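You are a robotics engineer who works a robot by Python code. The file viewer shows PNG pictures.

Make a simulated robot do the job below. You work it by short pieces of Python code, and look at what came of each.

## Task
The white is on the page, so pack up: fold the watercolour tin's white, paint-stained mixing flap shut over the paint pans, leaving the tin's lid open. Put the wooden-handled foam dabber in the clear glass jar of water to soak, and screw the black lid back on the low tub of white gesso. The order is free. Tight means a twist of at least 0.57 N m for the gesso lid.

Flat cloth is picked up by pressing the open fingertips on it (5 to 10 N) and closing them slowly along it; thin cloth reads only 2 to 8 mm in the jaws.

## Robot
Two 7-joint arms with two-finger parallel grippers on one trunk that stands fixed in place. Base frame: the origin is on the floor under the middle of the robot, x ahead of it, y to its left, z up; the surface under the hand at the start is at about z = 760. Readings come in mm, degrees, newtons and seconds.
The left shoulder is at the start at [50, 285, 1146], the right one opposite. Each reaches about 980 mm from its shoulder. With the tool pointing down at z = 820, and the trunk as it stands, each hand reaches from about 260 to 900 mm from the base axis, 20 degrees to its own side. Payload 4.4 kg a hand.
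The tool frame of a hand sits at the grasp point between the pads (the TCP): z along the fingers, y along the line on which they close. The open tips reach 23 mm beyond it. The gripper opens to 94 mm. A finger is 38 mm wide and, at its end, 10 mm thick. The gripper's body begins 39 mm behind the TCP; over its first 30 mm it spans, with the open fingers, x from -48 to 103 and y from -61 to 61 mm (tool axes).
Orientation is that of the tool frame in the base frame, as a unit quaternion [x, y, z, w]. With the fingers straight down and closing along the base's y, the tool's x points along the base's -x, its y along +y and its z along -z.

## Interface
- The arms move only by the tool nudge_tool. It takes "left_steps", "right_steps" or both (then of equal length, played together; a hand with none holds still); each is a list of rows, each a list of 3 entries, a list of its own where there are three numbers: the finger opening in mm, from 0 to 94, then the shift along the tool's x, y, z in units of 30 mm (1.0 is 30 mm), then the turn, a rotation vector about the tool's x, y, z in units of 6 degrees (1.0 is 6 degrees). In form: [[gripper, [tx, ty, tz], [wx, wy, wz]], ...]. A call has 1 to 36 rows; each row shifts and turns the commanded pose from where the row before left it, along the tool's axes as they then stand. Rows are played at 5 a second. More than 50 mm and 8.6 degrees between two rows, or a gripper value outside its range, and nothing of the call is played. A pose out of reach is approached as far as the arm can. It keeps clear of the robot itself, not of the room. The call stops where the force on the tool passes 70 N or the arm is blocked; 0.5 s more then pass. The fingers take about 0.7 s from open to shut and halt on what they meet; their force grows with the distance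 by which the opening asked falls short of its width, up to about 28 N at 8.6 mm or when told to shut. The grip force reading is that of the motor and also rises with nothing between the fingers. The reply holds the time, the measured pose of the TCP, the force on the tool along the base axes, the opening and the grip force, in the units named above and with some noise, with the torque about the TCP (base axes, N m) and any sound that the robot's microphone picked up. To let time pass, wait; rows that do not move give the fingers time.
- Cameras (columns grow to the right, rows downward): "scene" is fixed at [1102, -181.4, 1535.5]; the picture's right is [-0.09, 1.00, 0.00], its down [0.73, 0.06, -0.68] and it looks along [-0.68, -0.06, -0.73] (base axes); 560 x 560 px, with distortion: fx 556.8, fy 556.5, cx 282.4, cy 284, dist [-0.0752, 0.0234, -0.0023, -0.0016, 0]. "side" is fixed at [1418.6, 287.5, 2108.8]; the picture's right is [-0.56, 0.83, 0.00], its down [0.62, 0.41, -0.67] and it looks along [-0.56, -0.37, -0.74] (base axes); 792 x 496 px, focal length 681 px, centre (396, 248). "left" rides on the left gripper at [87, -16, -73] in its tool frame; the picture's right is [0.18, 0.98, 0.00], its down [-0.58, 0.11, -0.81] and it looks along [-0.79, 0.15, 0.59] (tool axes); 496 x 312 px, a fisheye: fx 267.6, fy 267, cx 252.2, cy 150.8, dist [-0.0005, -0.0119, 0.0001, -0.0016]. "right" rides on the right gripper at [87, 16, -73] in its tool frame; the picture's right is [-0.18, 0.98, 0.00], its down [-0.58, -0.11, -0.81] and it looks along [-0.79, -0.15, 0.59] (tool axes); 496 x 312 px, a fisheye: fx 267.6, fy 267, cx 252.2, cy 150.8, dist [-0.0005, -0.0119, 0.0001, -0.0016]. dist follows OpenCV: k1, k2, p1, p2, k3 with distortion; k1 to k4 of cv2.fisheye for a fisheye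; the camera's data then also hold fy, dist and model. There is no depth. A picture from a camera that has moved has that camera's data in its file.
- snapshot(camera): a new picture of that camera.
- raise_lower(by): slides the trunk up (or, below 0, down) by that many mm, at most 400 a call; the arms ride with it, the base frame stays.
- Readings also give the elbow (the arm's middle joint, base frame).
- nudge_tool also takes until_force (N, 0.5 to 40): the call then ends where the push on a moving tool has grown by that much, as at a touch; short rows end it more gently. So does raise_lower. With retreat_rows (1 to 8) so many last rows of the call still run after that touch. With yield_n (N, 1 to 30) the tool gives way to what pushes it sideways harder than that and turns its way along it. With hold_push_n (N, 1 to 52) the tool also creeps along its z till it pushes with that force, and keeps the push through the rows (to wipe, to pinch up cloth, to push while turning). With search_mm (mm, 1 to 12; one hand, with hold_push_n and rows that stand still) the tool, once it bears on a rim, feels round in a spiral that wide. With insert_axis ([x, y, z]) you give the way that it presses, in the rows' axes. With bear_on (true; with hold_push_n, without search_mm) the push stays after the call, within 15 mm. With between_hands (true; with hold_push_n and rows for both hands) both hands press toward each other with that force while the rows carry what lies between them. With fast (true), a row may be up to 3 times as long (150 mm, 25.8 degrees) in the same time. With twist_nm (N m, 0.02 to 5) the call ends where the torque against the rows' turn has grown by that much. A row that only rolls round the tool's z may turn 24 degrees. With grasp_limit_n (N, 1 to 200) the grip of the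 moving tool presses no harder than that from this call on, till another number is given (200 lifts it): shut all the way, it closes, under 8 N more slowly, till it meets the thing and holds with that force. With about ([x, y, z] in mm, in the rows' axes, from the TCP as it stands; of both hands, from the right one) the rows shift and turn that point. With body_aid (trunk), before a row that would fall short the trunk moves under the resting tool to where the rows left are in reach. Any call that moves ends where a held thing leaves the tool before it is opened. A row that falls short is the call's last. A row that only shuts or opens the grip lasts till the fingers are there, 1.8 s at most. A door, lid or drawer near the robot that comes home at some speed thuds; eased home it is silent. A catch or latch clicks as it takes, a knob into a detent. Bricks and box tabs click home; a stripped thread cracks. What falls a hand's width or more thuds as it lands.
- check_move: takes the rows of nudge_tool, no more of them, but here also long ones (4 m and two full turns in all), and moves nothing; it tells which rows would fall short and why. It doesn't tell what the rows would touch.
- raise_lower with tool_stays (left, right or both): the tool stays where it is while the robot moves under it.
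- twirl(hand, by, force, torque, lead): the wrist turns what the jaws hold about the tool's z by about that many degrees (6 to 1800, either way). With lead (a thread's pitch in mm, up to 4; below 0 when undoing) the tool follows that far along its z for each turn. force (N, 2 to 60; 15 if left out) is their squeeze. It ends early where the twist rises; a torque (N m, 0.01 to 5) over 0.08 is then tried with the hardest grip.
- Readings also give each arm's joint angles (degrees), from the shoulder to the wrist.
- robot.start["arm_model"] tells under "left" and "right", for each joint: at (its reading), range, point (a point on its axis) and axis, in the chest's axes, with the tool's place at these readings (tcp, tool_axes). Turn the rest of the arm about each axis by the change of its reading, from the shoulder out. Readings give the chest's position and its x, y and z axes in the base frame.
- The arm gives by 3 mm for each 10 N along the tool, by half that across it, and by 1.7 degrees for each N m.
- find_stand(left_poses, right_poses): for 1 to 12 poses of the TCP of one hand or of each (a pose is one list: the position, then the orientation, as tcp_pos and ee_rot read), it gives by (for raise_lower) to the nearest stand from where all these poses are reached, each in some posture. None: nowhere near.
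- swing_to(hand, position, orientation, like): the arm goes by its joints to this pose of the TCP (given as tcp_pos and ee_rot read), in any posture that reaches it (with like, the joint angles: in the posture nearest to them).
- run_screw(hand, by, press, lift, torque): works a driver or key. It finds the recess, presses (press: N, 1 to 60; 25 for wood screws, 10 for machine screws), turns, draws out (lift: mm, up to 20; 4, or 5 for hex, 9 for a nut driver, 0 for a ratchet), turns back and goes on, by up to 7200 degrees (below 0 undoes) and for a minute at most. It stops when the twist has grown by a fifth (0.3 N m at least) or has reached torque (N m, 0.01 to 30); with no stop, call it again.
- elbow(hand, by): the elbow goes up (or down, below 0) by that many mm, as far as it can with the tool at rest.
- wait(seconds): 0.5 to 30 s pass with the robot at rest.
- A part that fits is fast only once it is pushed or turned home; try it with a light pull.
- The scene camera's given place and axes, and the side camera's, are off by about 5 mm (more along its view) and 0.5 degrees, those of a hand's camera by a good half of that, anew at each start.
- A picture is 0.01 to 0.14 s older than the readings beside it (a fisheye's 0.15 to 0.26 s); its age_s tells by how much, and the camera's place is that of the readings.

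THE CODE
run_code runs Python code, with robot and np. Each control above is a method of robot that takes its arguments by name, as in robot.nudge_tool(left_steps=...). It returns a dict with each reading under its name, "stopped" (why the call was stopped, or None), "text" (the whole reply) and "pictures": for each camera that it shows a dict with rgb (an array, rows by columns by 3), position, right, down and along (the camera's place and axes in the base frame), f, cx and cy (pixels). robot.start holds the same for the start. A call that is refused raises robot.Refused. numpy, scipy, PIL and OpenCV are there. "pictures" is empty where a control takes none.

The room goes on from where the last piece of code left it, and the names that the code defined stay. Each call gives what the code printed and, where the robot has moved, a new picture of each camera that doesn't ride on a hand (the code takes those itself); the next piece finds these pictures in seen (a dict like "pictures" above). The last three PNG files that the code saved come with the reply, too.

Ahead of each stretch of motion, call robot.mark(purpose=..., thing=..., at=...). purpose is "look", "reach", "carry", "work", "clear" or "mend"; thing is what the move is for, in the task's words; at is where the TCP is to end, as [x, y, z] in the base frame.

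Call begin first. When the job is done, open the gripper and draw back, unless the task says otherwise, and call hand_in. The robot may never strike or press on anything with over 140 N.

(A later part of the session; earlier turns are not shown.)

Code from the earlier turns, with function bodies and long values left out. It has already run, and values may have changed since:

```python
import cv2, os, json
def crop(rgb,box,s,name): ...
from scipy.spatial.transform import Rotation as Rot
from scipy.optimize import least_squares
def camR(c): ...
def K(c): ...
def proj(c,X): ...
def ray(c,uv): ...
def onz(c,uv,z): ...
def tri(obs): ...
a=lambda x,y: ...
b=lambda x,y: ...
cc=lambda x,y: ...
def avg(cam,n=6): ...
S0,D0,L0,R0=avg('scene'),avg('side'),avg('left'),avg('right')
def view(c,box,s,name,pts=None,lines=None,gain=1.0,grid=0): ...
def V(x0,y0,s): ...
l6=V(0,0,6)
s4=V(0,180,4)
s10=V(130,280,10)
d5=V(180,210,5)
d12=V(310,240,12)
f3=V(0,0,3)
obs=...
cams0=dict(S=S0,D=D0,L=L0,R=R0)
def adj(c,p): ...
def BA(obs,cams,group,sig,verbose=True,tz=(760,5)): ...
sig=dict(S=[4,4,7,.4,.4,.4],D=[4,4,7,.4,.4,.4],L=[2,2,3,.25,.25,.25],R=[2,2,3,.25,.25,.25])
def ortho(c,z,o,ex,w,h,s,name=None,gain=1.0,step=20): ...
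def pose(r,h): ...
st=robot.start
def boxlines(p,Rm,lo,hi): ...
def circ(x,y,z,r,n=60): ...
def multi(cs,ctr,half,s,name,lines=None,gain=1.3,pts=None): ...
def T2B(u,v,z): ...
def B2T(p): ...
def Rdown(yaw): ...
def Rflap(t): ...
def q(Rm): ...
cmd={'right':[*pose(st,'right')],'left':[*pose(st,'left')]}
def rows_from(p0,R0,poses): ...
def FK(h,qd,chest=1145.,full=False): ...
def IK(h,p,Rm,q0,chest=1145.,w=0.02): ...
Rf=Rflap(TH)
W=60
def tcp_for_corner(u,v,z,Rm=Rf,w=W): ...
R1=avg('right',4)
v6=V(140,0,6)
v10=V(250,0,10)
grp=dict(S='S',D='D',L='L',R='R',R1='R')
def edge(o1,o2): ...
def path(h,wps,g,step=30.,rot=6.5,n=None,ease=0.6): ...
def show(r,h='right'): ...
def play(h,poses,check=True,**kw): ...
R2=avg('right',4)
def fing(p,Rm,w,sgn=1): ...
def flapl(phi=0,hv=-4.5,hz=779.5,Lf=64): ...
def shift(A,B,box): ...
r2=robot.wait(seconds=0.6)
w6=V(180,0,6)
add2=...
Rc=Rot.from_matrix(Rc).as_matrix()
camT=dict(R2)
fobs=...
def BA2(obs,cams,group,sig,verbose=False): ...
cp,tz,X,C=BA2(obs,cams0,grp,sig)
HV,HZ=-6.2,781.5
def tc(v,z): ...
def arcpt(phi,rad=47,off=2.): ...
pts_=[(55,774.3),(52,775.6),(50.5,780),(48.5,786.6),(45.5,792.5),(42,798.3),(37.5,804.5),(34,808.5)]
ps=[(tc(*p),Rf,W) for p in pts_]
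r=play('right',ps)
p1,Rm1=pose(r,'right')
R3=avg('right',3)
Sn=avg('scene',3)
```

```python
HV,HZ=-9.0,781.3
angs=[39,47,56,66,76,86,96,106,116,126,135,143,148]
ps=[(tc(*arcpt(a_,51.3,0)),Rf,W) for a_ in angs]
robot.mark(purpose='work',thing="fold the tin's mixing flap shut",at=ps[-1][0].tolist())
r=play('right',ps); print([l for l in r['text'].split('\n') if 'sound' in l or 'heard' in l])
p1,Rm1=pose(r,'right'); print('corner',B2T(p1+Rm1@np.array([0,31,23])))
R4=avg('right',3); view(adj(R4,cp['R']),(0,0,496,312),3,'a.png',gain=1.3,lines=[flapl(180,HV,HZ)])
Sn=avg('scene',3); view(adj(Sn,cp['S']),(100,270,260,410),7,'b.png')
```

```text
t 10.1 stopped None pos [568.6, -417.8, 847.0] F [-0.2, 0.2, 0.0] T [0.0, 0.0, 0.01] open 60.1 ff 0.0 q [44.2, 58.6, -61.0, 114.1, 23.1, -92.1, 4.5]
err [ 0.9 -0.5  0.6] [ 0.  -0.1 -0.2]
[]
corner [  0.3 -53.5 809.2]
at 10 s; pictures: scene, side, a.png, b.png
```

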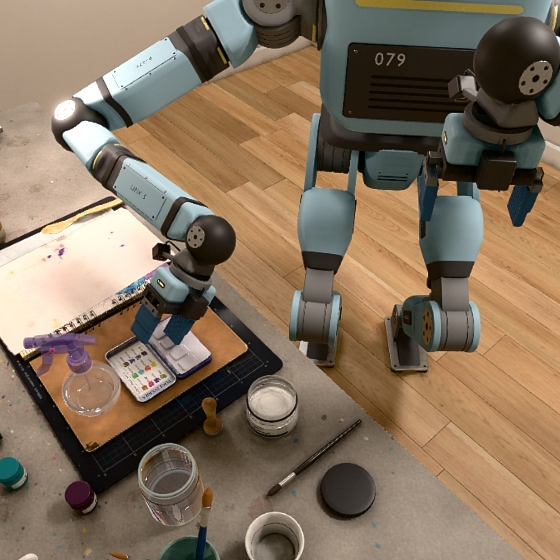

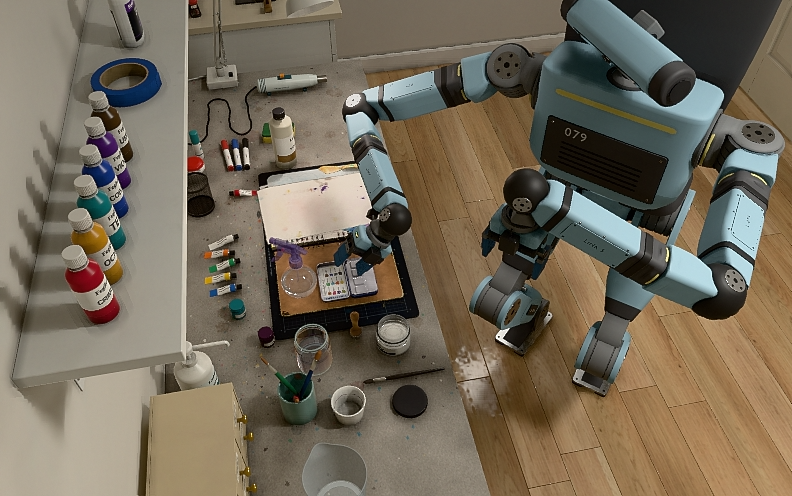

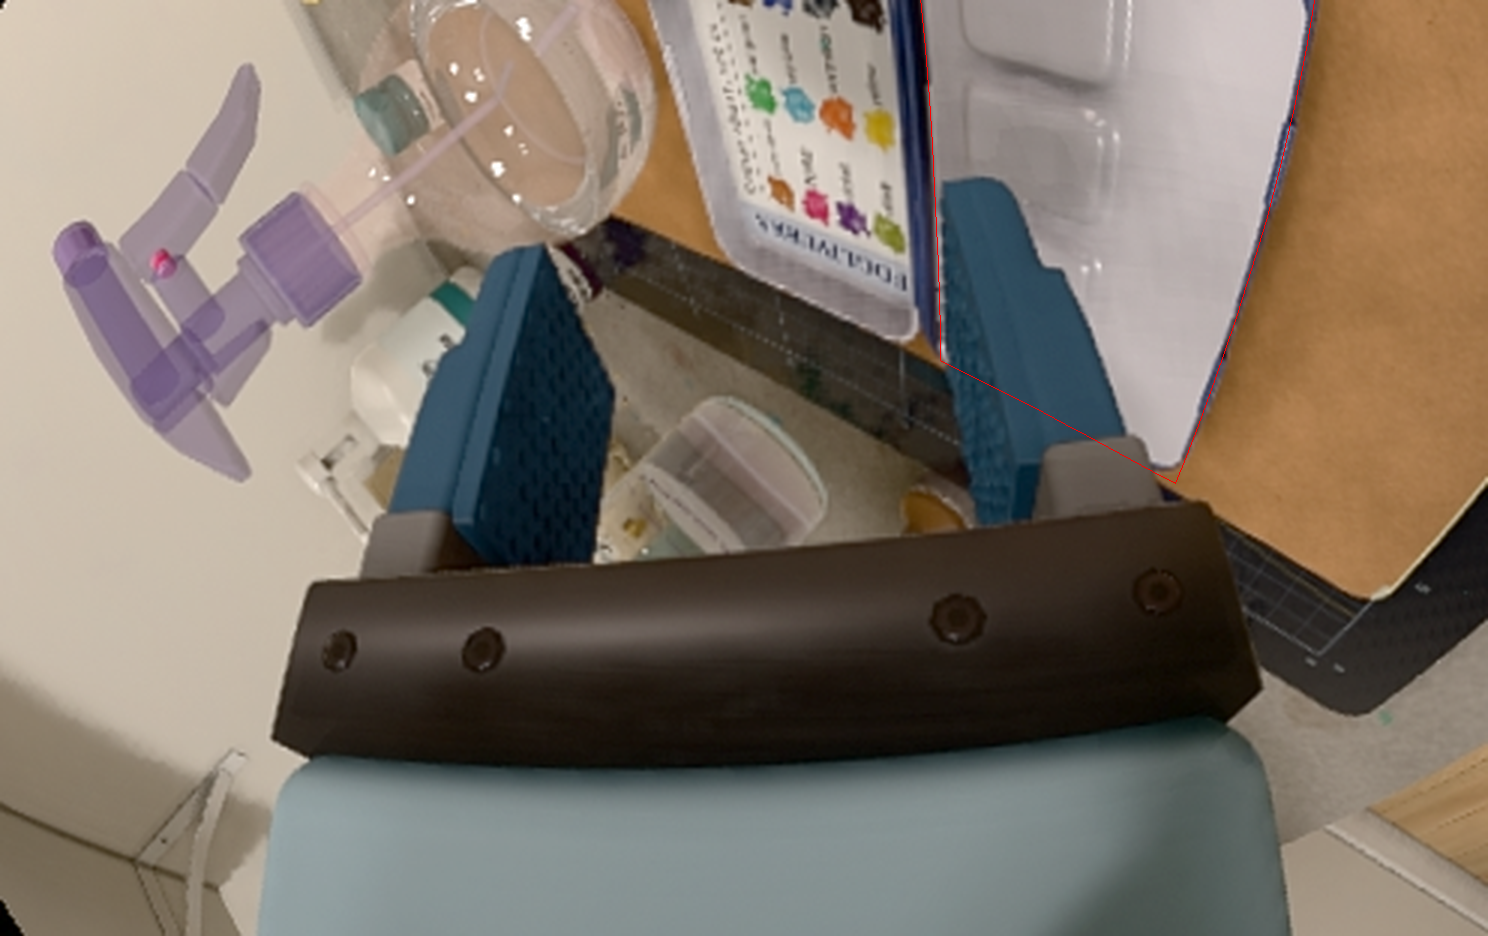

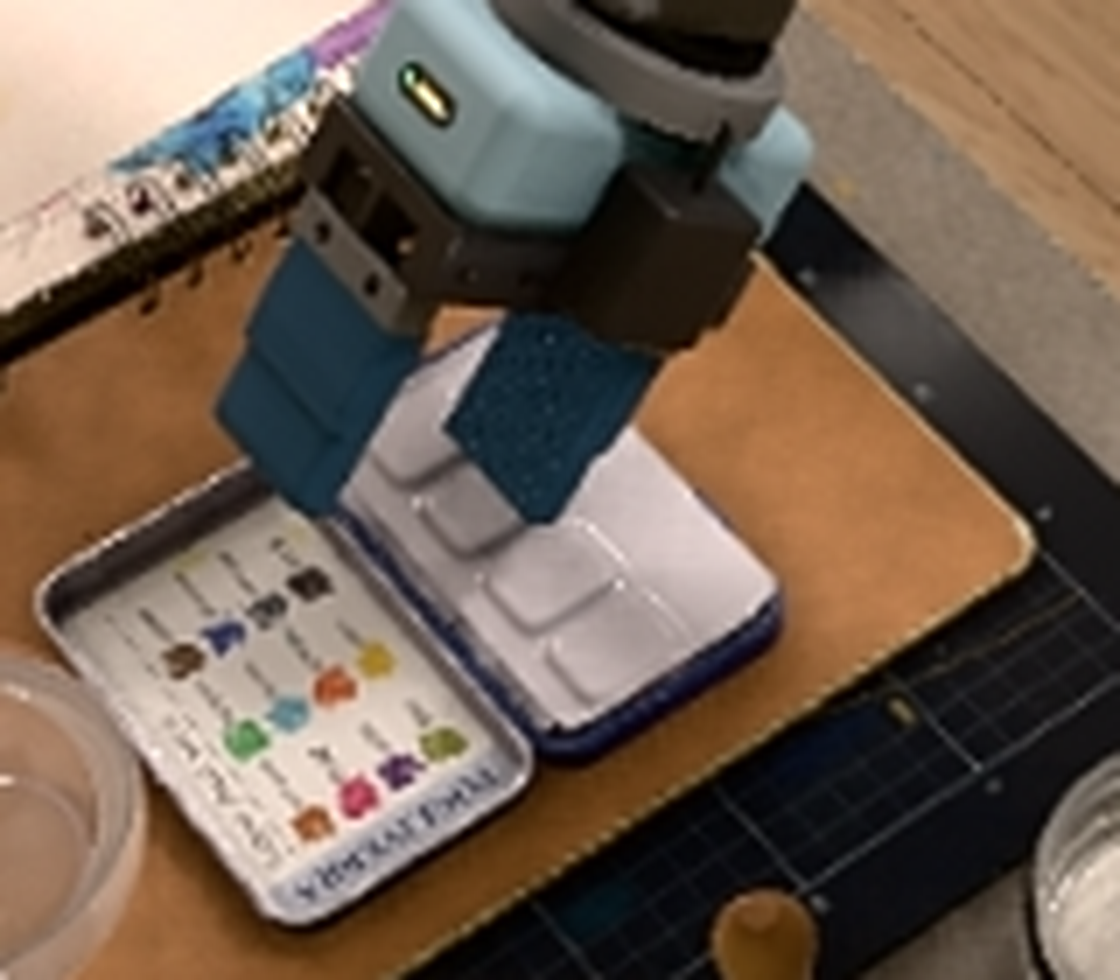

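```python
C['R4']=adj(R4,cp['R']); C['R3']=adj(R3,cp['R']); C['Sn']=adj(Sn,cp['S'])
s7=V(100,270,7)
print('free edge of shut flap',edge(('Sn',s7(450,622)),('R4',f3(929,100))))
for n in ['dabtop','jarrim','tubrim','lid']: print(n,X[n])
dx,dy=X['dabtop'][:2]
prof=[(759.5,13),(767,13.5),(771,14),(800,6),(828,10.5),(840.5,4)]
Ls=[circ(dx,dy,z,r_) for z,r_ in prof]
multi([C['S'],C['R1'],C['R3']],[dx,dy,800],55,560,'a.png',gain=1.4,lines=Ls)
multi([C['S'],C['R1'],C['R3']],[dx,dy,800],55,560,'b.png',gain=1.4)
```

```text
free edge of shut flap [-74.8 778.8]
dabtop [ 694.1 -321.2  840.9]
jarrim [ 810.4 -353.   856.9]
tubrim [ 665.8 -231.9  813.9]
lid [ 777.5 -112.8  766.1]
box (174, 378, 246, 450) scale 8 xoff 0
box (168, 89, 254, 175) scale 7 xoff 576
box (188, 104, 284, 200) scale 6 xoff 1178
box (174, 378, 246, 450) scale 8 xoff 0
box (168, 89, 254, 175) scale 7 xoff 576
box (188, 104, 284, 200) scale 6 xoff 1178
at 10 s; pictures: a.png, b.png
```

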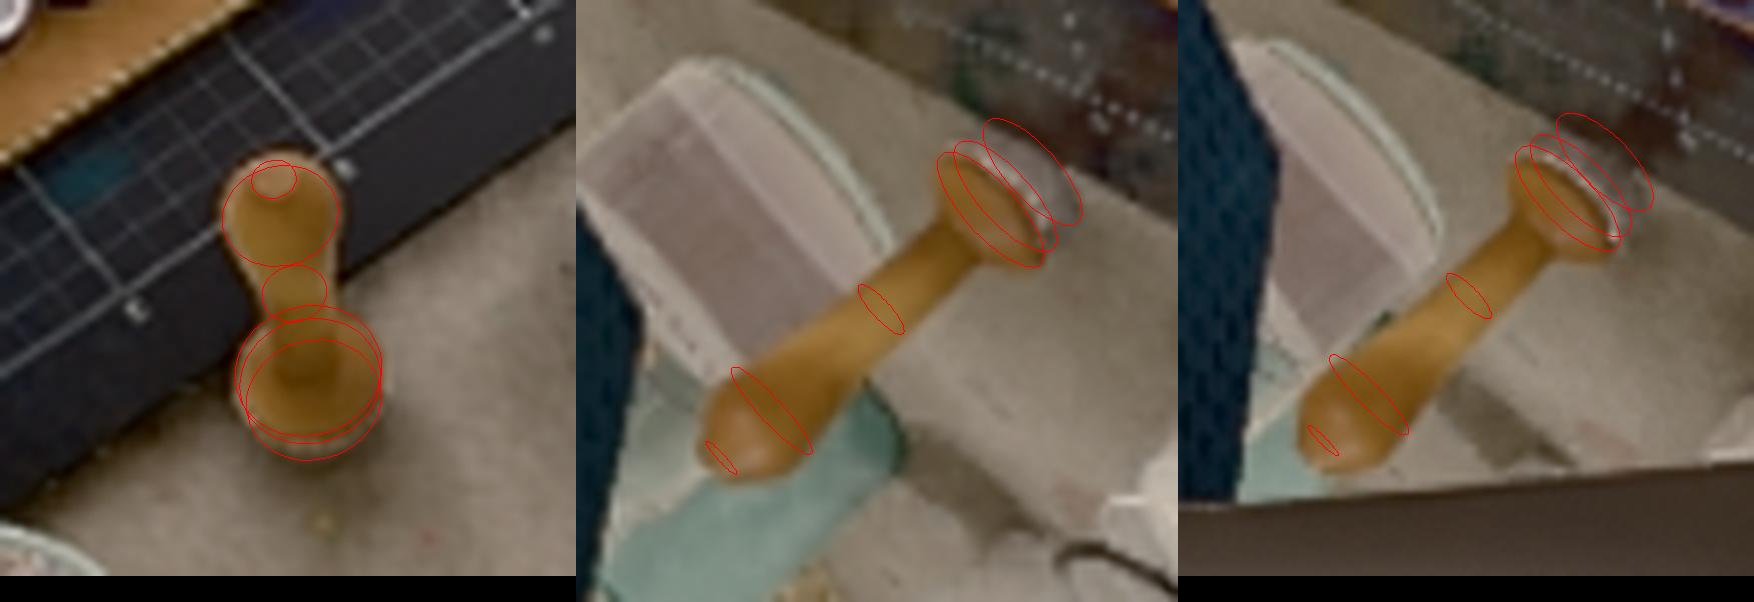

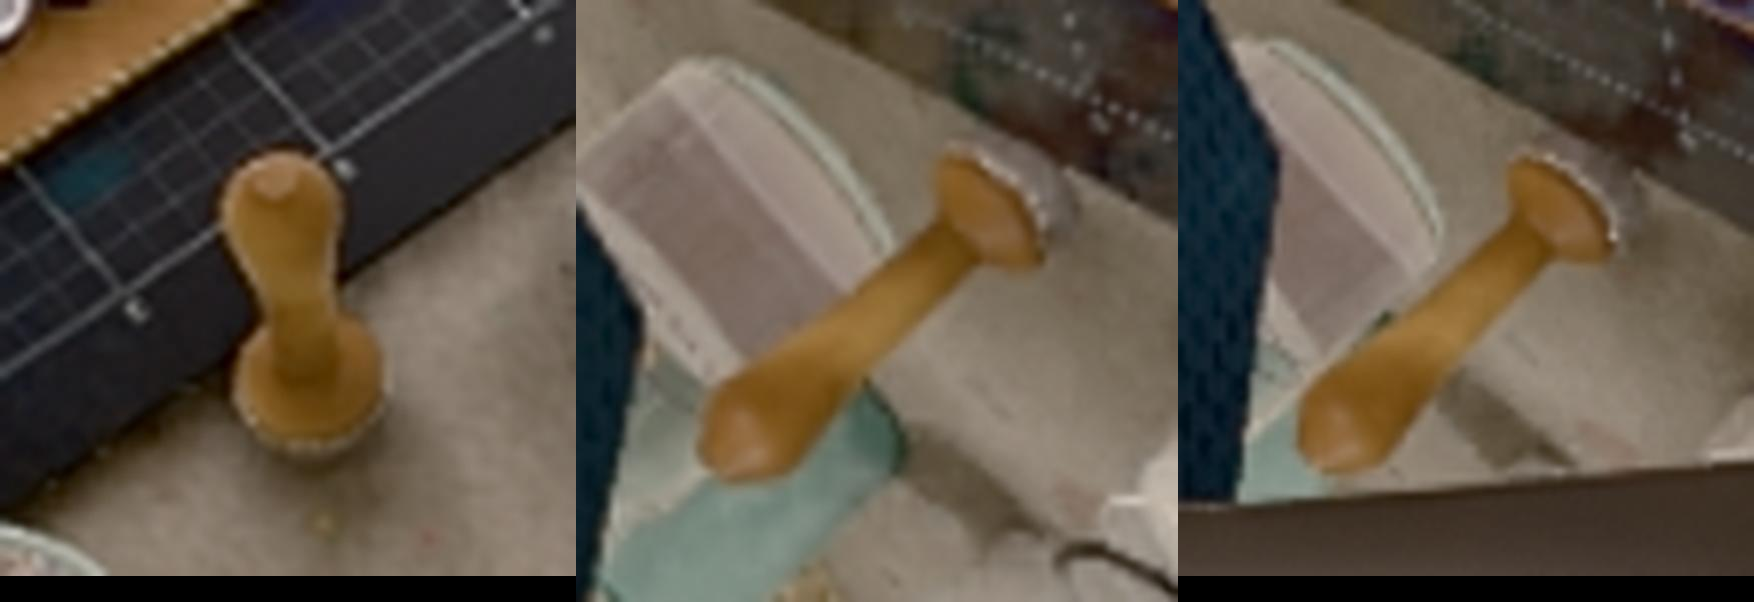

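```python
Rd=Rdown(45.3); DAB=np.array([694.1,-321.2]); JAR=np.array([810.4,-353.0]); TUB=np.array([665.8,-231.9]); LID=np.array([777.5,-112.8])
P3=lambda xy,z: np.array([xy[0],xy[1],z],float)
seq=[(T2B(50,-70,885),Rflap(25),50),(P3(DAB,885),Rd,50),(P3(DAB,849),Rd,50),(P3(DAB,965),Rd,50),(P3(JAR,965),Rd,50),(P3(JAR,858),Rd,50),(P3(JAR,930),Rd,50),(P3(TUB,940),Rdown(100),50),(P3(LID,850),Rdown(150),50),(P3(LID,783),Rdown(150),50),(P3(LID,860),Rdown(150),50),(P3(TUB,850),Rdown(185),50),(P3(TUB,825),Rdown(185),50)]
print(robot.check_move(right_steps=rows_from(*cmd['right'],seq))['text'])
print(robot.check_move(right_steps=rows_from(*cmd['right'],seq[:7]))['text'])
```

```text
every row is in reach
every row is in reach
at 10 s; pictures: scene, side
```

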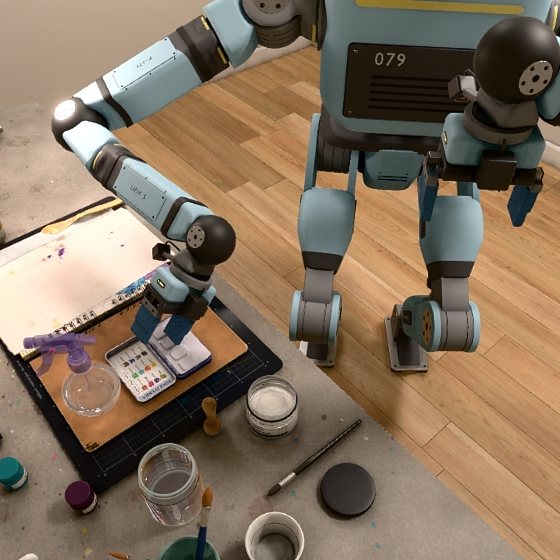

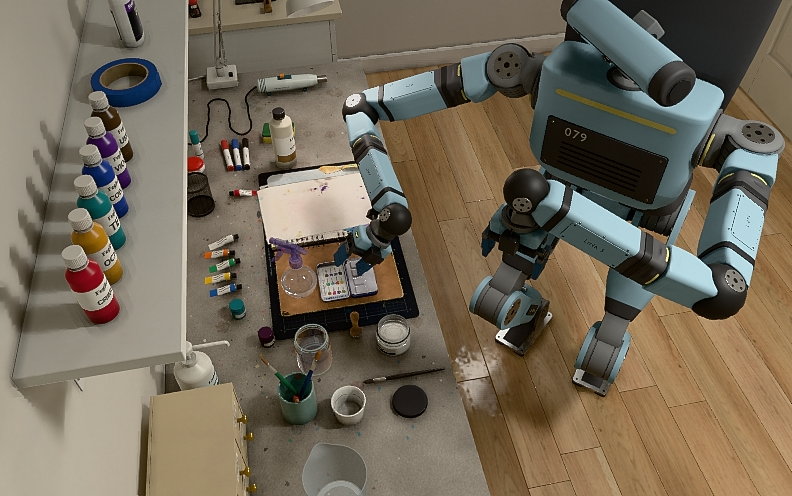

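```python
ps=path('right',[(T2B(35,-66,880),Rflap(29)),(T2B(105,-77,891),Rflap(9)),(P3(DAB,882),Rd)],50,step=28)
for p,Rm,_ in ps: print(B2T(p),B2T(p+Rm@np.array([-19,36,23])))
robot.mark(purpose='reach',thing='the foam dabber',at=P3(DAB,848).tolist())
r=play('right',ps)
R5=avg('right',4); C['R5']=adj(R5,cp['R'])
prof=[(759.5,13),(772,14),(800,6),(831,10.7),(840.9,4)]
view(C['R5'],(0,0,496,312),3,'a.png',gain=1.2,lines=[circ(*DAB,z,r_) for z,r_ in prof]+[circ(*JAR,856.9,31.5),circ(*JAR,856.9,36),circ(*TUB,814,37.5),circ(*TUB,759,39)])
view(C['R5'],(0,0,496,200),3,'b.png',gain=1.2)
```

```text
[  6.3 -61.2 855. ] [ 25.3 -48.  814.4]
[ 16.3 -62.9 867. ] [ 35.3 -47.  827.4]
[ 30.  -65.2 877.9] [ 49.  -46.  839.7]
[ 47.  -68.  883.4] [ 66.  -45.2 847.3]
[ 66.8 -71.3 887.7] [ 85.8 -44.9 854.1]
[ 88.  -74.6 890.3] [107.  -45.  859.6]
[109.  -77.5 890.9] [128.  -45.2 863. ]
[128.9 -79.7 888.6] [147.9 -45.7 862.7]
[145.7 -81.3 885. ] [164.7 -46.1 860.8]
[157.2 -82.4 882. ] [176.2 -46.4 859. ]
t 12.6 stopped None pos [694.2, -318.7, 881.1] F [-0.8, -0.2, 0.2] T [-0.01, 0.03, -0.01] open 50.1 ff 0.0 q [57.8, 35.6, -51.3, 80.2, 60.6, -101.9, -12.8]
err [ 0.1  2.5 -0.9] [-0.2 -0.3  0.1]
at 13 s; pictures: scene, side, a.png, b.png
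```

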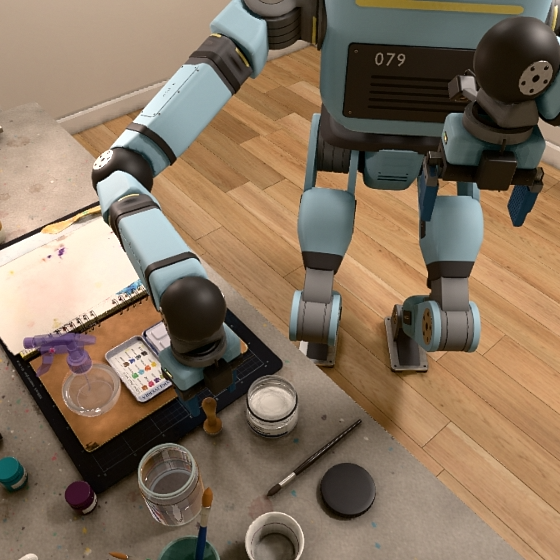

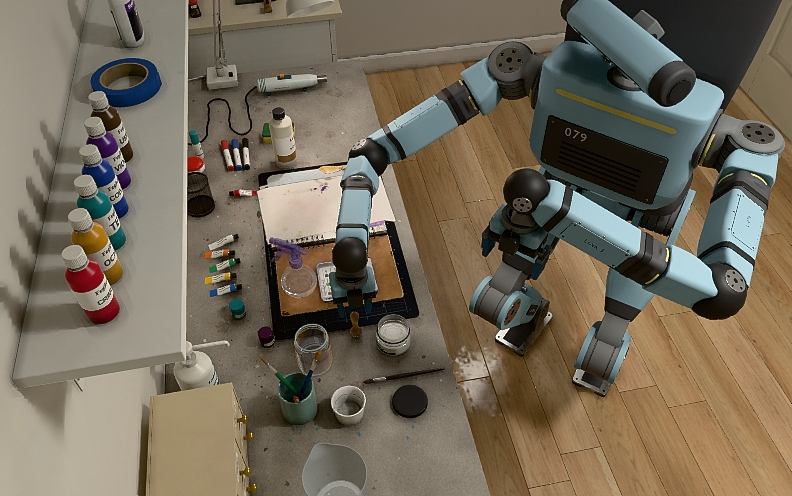

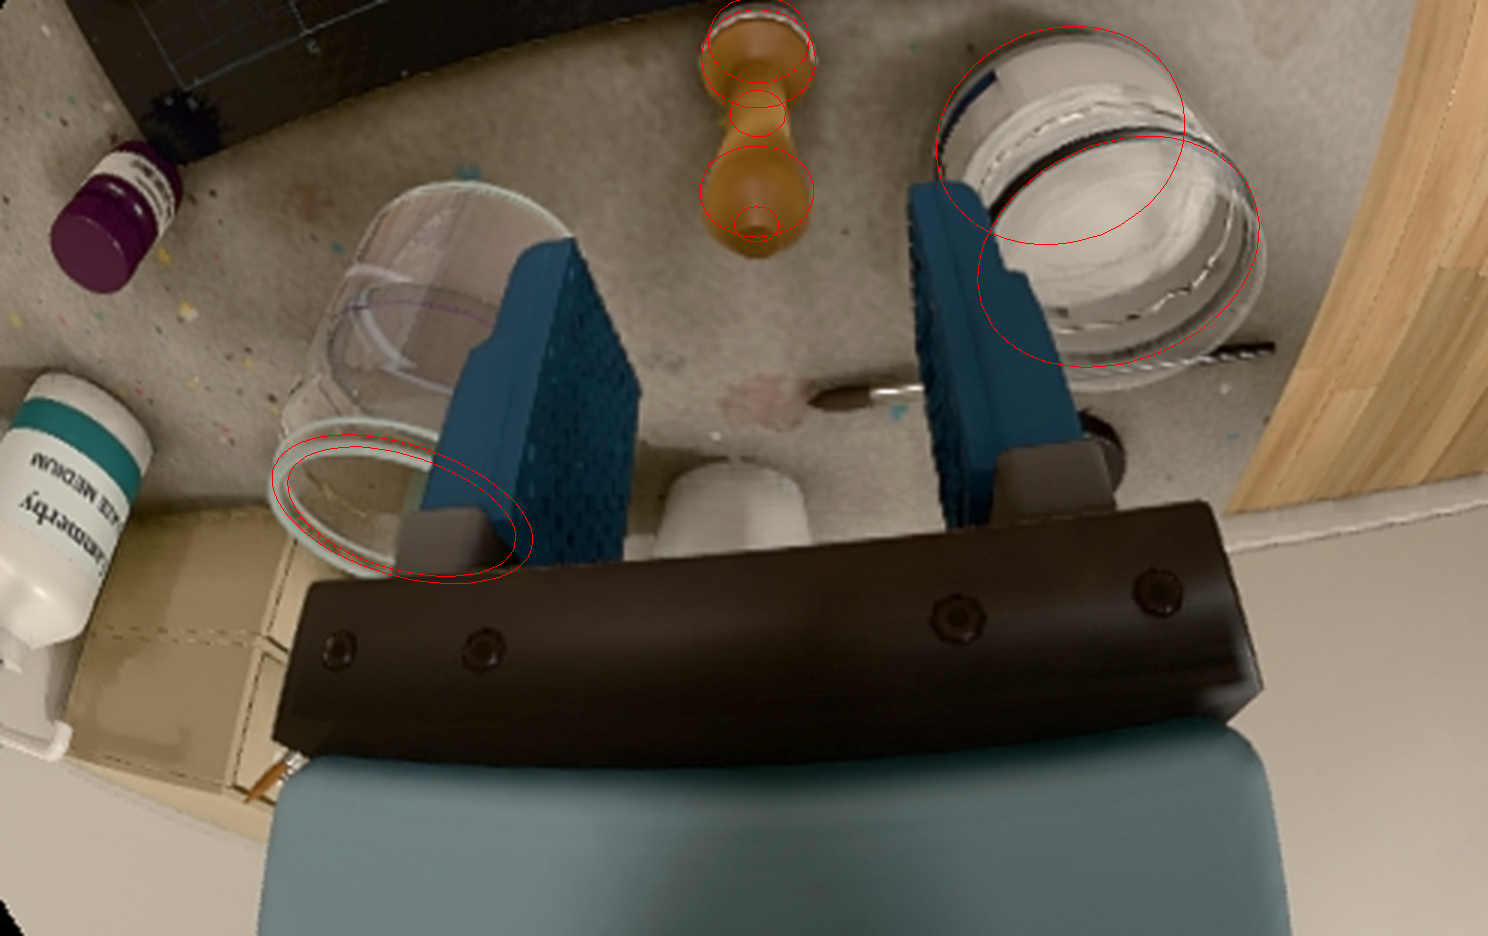

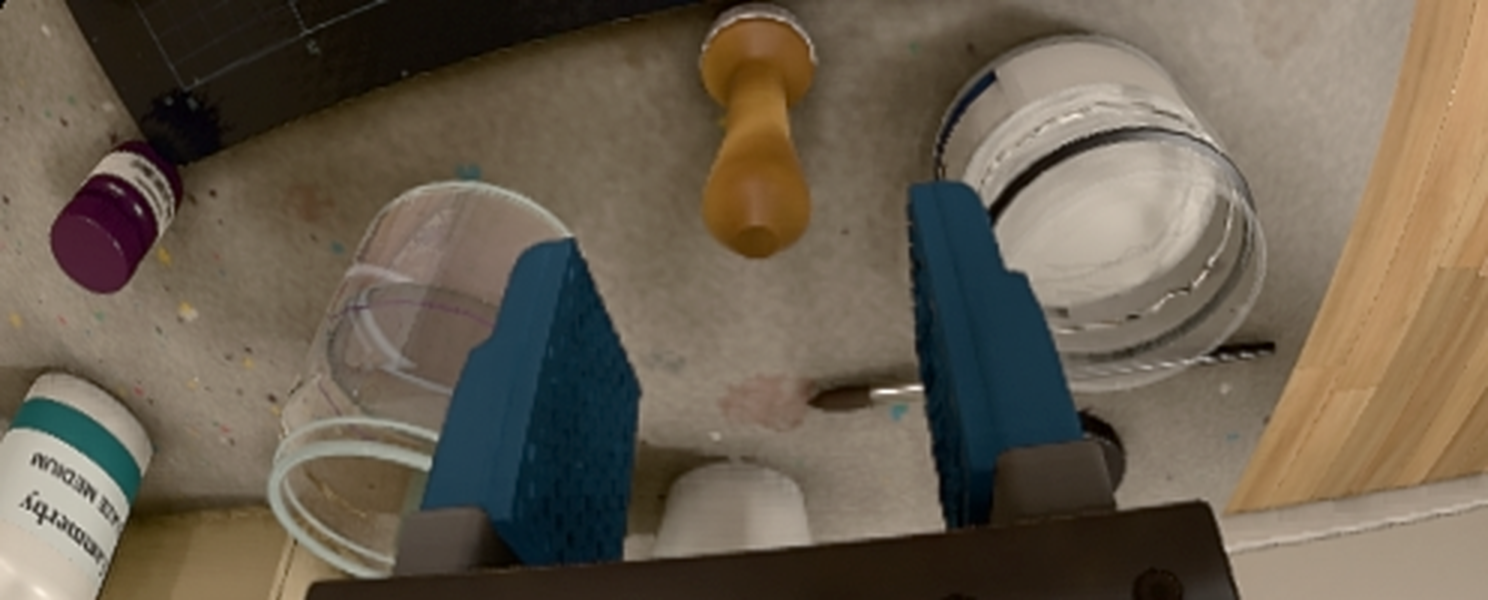

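```python
cams0['R5']=R5; grp['R5']='R'
for k,u in {'dabtop':f3(757,241),'brushtip':f3(807,401),'brushend':f3(1274,348),'t_spot2':f3(898,411),'t_spot7':f3(1224,388),'t_spot8':f3(1234,436),'purple':f3(93,250)}.items(): obs[k]['R5']=u
obs['dabtop'].pop('L',None); obs['dabtop']['R1']=V(168,89,7)(716-576,461); obs['dabtop'].pop('D',None)
obs['t_w2']=dict(L=l6(744,348),R5=f3(716,436))
obs['t_yel']=dict(S=s4(338,1400),R5=f3(165,256)); obs['t_cream']=dict(S=s4(350,1483),R5=f3(187,312),D=d5(388,778))
obs['m_c2']=dict(S=s4(414,1167),R5=f3(183,89),L=l6(214,249))
cp,tz,X,C2=BA2(obs,cams0,grp,sig); C.update(C2)
for n in ['dabtop','brushtip','brushend','t_spot2','t_spot7','t_spot8','purple','t_w2','t_yel','t_cream','m_c2','lid','tubrim','jarrim']: print(n,X[n],B2T(X[n]),{k:round(float(np.linalg.norm(proj(C[k],X[n])[0]-u)),1) for k,u in obs[n].items()})
view(C['R5'],(295,0,435,140),9,'a.png',gain=1.1)
view(C['R5'],(80,50,200,200),8,'b.png',gain=1.1)
```

```text
cost 91.75323101658185 table,halfwidth,len,dy [759.3  18.8  23.1   0.9] {'D': [-0.76, -0.09, -3.56, -0.0, 0.21, -0.16], 'L': [-0.22, 1.3, -1.1, 0.4, -0.12, -0.02], 'R': [-0.15, 0.94, -1.98, 0.07, -0.06, 0.04], 'S': [-1.07, 3.72, -5.16, -0.1, -0.38, 0.07]} [[0.19, 0.05, 0.19, 0.09, 0.01, 0.12], [-1.27, -0.79, -0.52, -0.08, -0.0, 0.01], [1.59, 1.21, 0.36, 0.05, 0.01, 0.02], [-0.12, -0.33, -0.18, -0.02, -0.05, -0.05]]
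finger res [[-0.8, -0.3], [0.4, -0.1], [0.5, 0.3], [-0.7, 1.1], [0.4, -0.2], [-0.1, -0.6]]
dabtop [ 695.7 -320.   842.4] [159.1 -82.7 842.4] {'S': 0.2, 'R1': 0.6, 'R5': 0.3}
brushtip [ 797.1 -225.6  765.6] [297.6 -88.3 765.6] {'S': 0.8, 'D': 0.3, 'L': 0.0, 'R5': 1.2}
brushend [662.9 -92.7 761.9] [297.7 100.5 761.9] {'S': 0.1, 'D': 0.3, 'R': 0.1, 'R5': 0.1}
t_spot2 [ 787.3 -189.1  759.4] [316.6 -55.7 759.4] {'S': 0.2, 'D': 0.1, 'L': 0.2, 'R': 0.5, 'R5': 0.2}
t_spot7 [692.2 -84.3 759.3] [324.2  85.7 759.3] {'S': 0.2, 'D': 0.3, 'R': 0.2, 'R5': 0.2}
t_spot8 [706.7 -47.2 759.3] [360.8 101.4 759.3] {'S': 0.1, 'D': 0.3, 'R': 0.1, 'L': 0.2, 'R5': 0.4}
purple [ 830.5 -480.8  797.5] [ 139.7 -291.5  797.5] {'S': 0.2, 'D': 0.2, 'L': 0.5, 'R5': 0.1}
t_w2 [ 842.2 -238.6  759.3] [ 320.1 -129.5  759.3] {'L': 0.1, 'R5': 0.1}
t_yel [ 867.2 -470.7  759.3] [ 172.7 -310.5  759.3] {'S': 0.2, 'R5': 0.2}
t_cream [ 893.9 -458.1  759.4] [ 200.4 -320.7  759.4] {'S': 0.1, 'R5': 0.3, 'D': 0.2}
m_c2 [ 783.5 -468.   764.9] [ 115.7 -249.2  764.9] {'S': 0.4, 'R5': 0.3, 'L': 2.4}
lid [ 778.1 -112.   766.4] [365.    5.1 766.4] {'S': 0.3, 'D': 0.5, 'L': 0.1, 'R': 0.1}
tubrim [ 666.3 -231.3  814.1] [201.5   0.6 814.1] {'S': 0.3, 'D': 0.4, 'R': 0.1}
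jarrim [ 811.  -352.6  856.7] [ 217.1 -187.5  856.7] {'S': 0.1, 'D': 0.4, 'L': 0.3}
at 13 s; pictures: a.png, b.png
```

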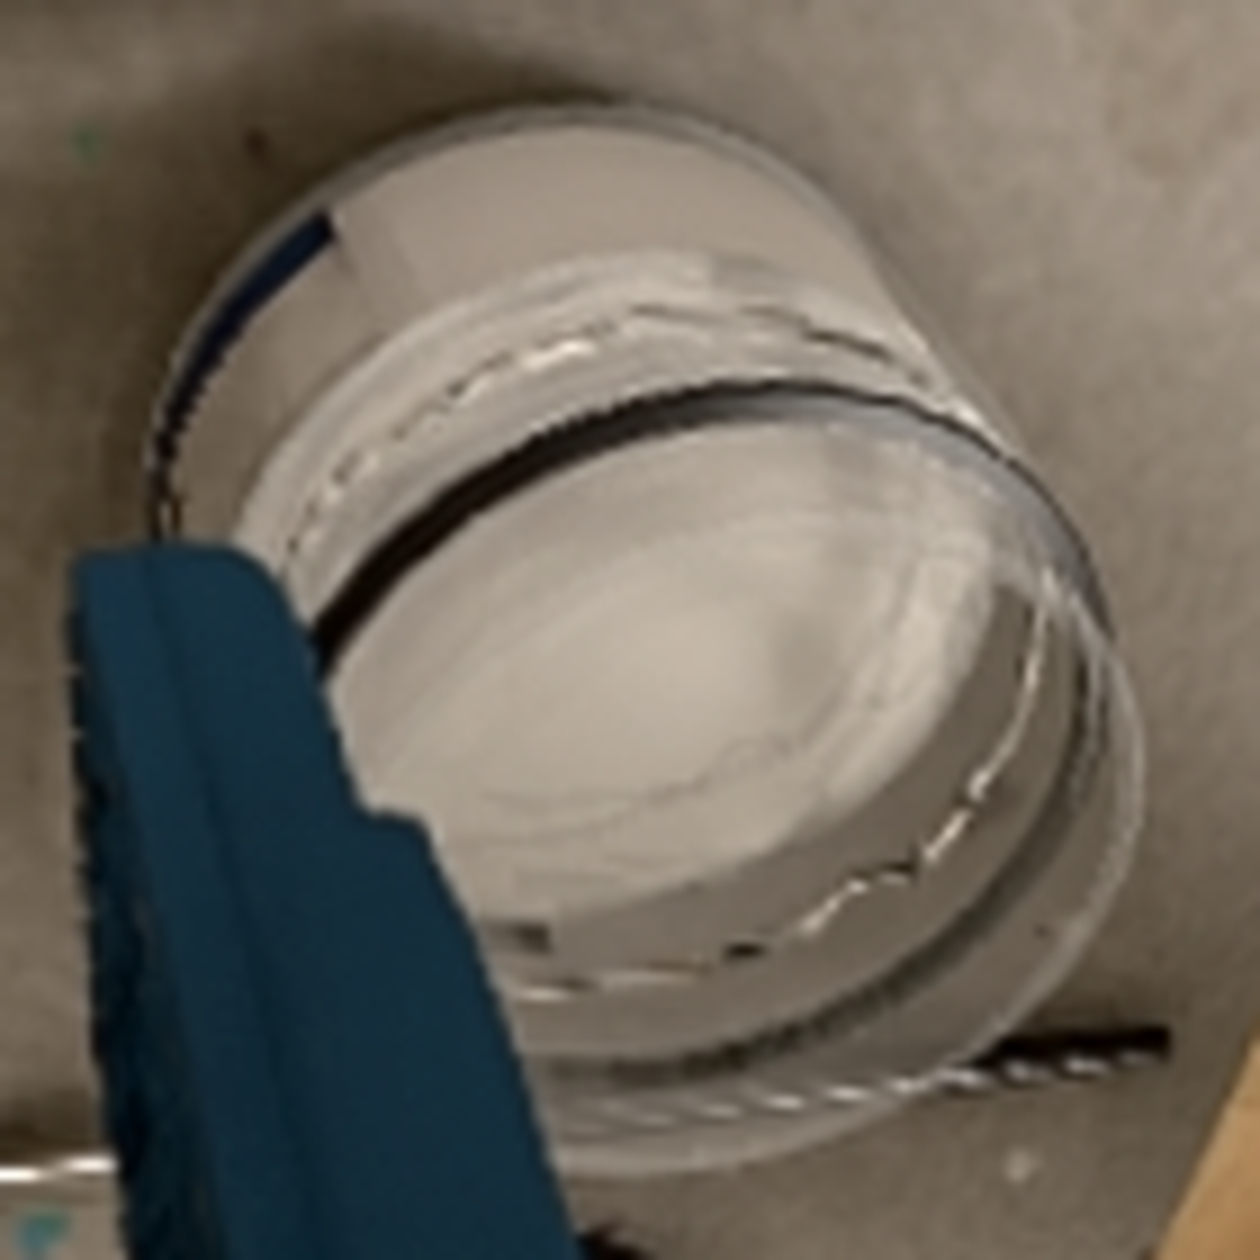

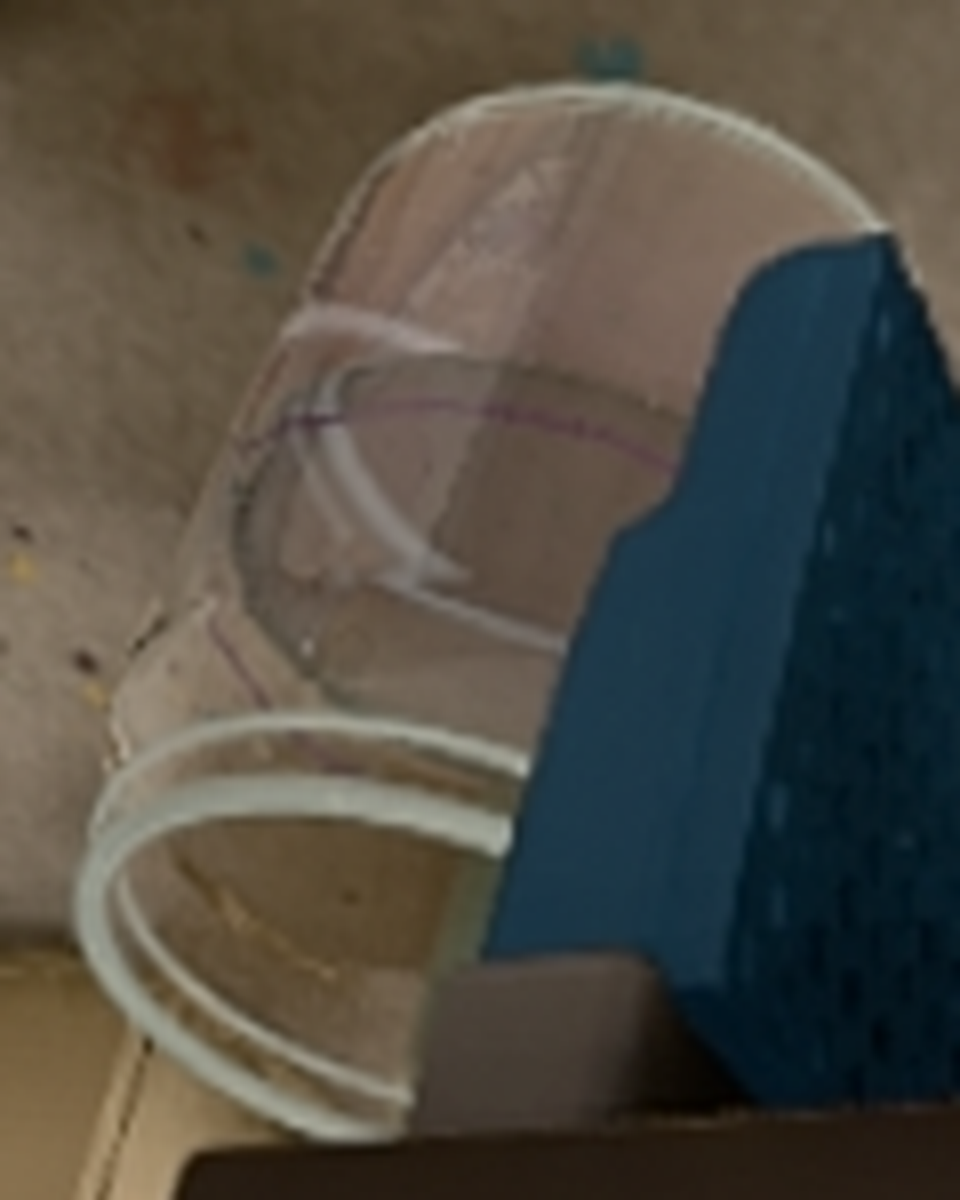

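```python
DAB=np.array([695.5,-320.2]); JAR=X['jarrim'][:2].copy()
robot.mark(purpose='reach',thing='the foam dabber',at=P3(DAB,850).tolist())
ps=path('right',[(P3(DAB+[0,-1],850),Rd)],40,n=4)
r=play('right',ps)
R6=avg('right',3); C['R6']=adj(R6,cp['R']); p1,Rm1=pose(r,'right')
prof=[(772,14),(833,10.3),(842.4,4)]
view(C['R6'],(120,0,380,190),5,'a.png',gain=1.2,lines=[circ(*DAB,z,r_) for z,r_ in prof]+[np.array([p1+Rm1@[0,-21,17],p1+Rm1@[0,21,17]])])
print('dabber in tool',Rm1.T@(P3(DAB,833)-p1))
```

```text
t 13.9 stopped None pos [696.7, -320.8, 849.9] F [0.6, 0.0, 0.2] T [-0.01, 0.0, -0.01] open 39.6 ff 0.0 q [56.6, 35.5, -53.3, 78.5, 60.3, -98.5, -13.5]
err [ 1.2  0.4 -0.1] [-0.2 -0.2  0.1]
dabber in tool [ 0.4  1.4 16.9]
at 14 s; pictures: scene, side, a.png
```

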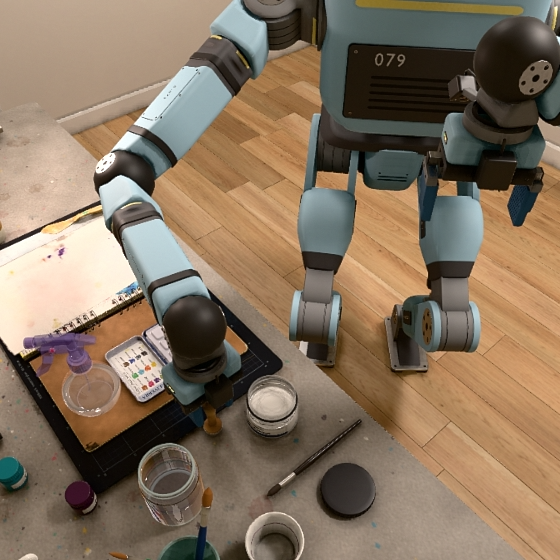

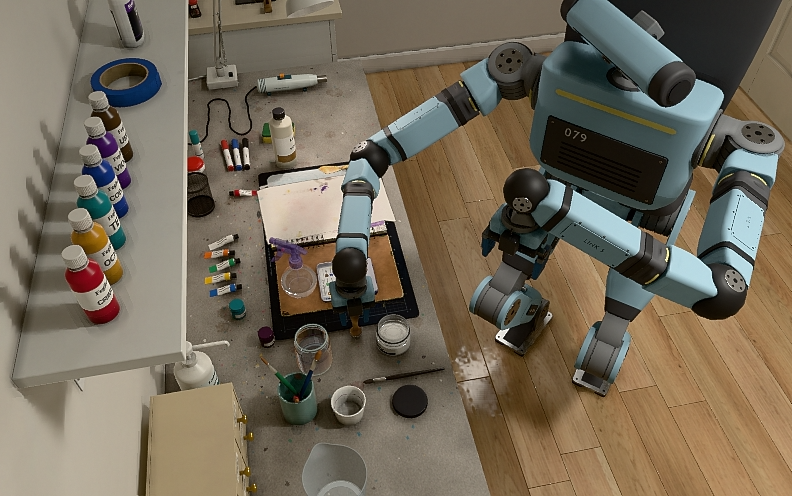

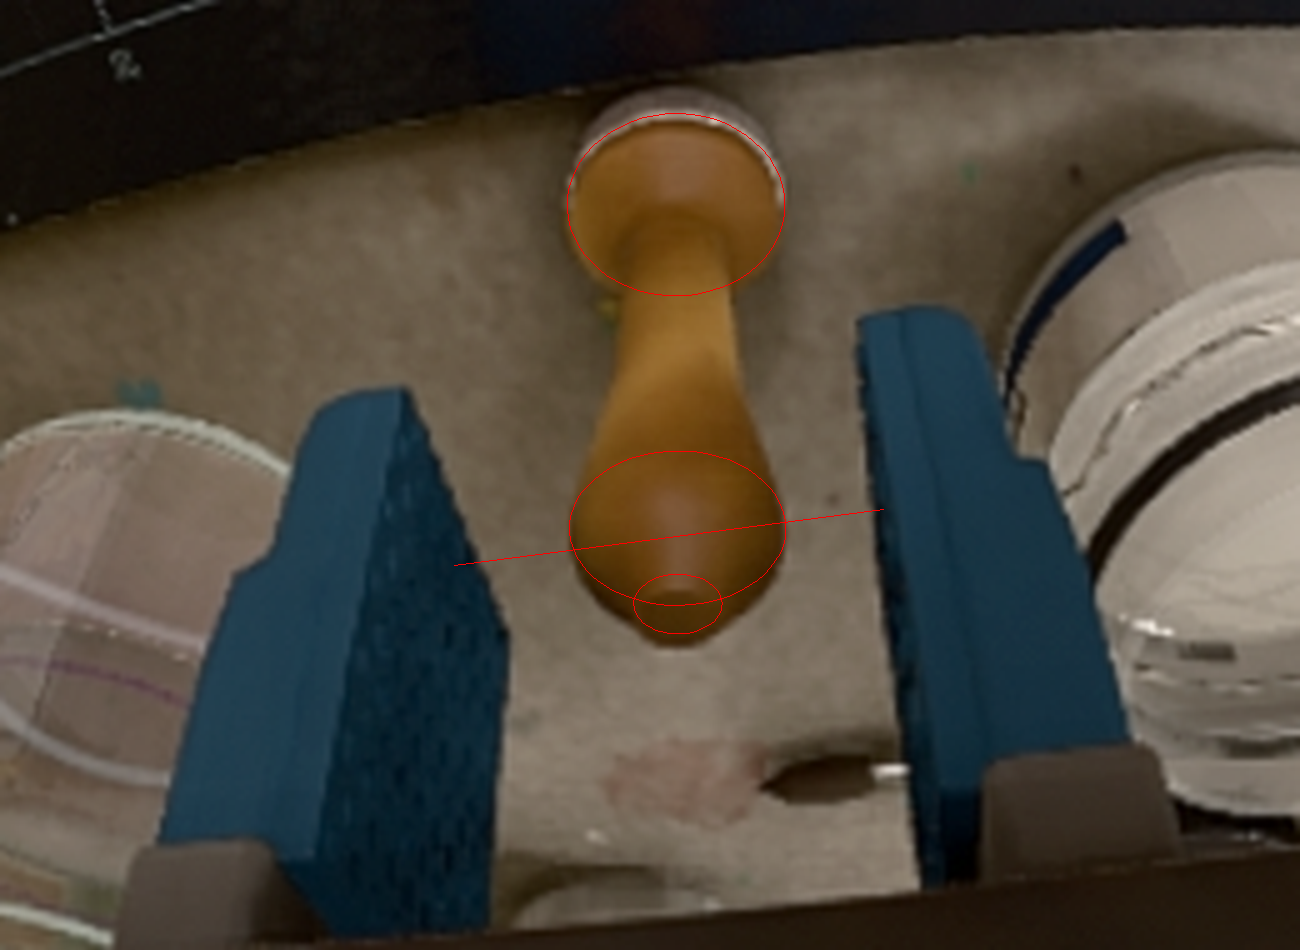

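```python
p=cmd['right'][0]+Rd@np.array([0,0.6,0])
r=play('right',[(p,Rd,24),(p,Rd,0),(p,Rd,0),(p,Rd,0)],check=False,grasp_limit_n=14)
assert 15<r['right_opening']<24, 'grip'
robot.mark(purpose='carry',thing='the foam dabber into the jar of water',at=P3(JAR,860).tolist())
ps=path('right',[(P3(DAB+[3,-1],900),Rd),(P3(DAB+(JAR-DAB)*0.25,948),Rd),(P3(DAB+(JAR-DAB)*0.62,966),Rd),(P3(JAR+[-1,0],960),Rd)],0,step=27)
for p,_,_ in ps: print(p, round(np.linalg.norm(p[:2]-JAR)), round(p[2]-91))
r=play('right',ps)
R7=avg('right',4); C['R7']=adj(R7,cp['R']); p1,Rm1=pose(r,'right')
view(C['R7'],(120,0,380,190),5,'a.png',gain=1.2,lines=[circ(*JAR,856.7,31.5),circ(*JAR,856.7,36),circ(*JAR,759.3,38)])
Sn=avg('scene',3); view(adj(Sn,cp['S']),(80,340,280,550),5,'b.png')
```

```text
t 15.4 stopped None pos [697.2, -320.3, 849.6] F [-0.5, -1.0, -0.1] T [0.0, 0.03, 0.0] open 19.8 ff 12.2 q [56.5, 35.6, -53.2, 78.7, 60.3, -98.5, -13.4]
err [ 2.1  0.5 -0.4] [-0.2 -0.2  0.1]
[ 695.3 -320.8  861.8] 120 771
[ 696.3 -320.9  878.9] 119 788
[ 698.4 -321.2  899.4] 117 808
[ 705.9 -323.1  922.9] 109 832
[ 720.6 -327.2  944.4] 94 853
[ 739.7 -332.6  958. ] 74 867
[ 763.  -339.1  965.8] 50 875
[ 782.8 -344.7  965.6] 29 875
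[ 799.1 -349.4  963.3] 12 872
[ 810.  -352.6  960. ] 1 869
t 17.8 stopped None pos [810.3, -353.5, 960.9] F [-0.1, 0.1, -0.3] T [-0.01, -0.02, -0.01] open 19.8 ff 12.5 q [74.2, 24.6, -53.1, 48.7, 58.8, -101.7, -29.3]
err [ 0.3 -0.9  0.9] [0.  0.  0.1]
at 18 s; pictures: scene, side, a.png, b.png
```

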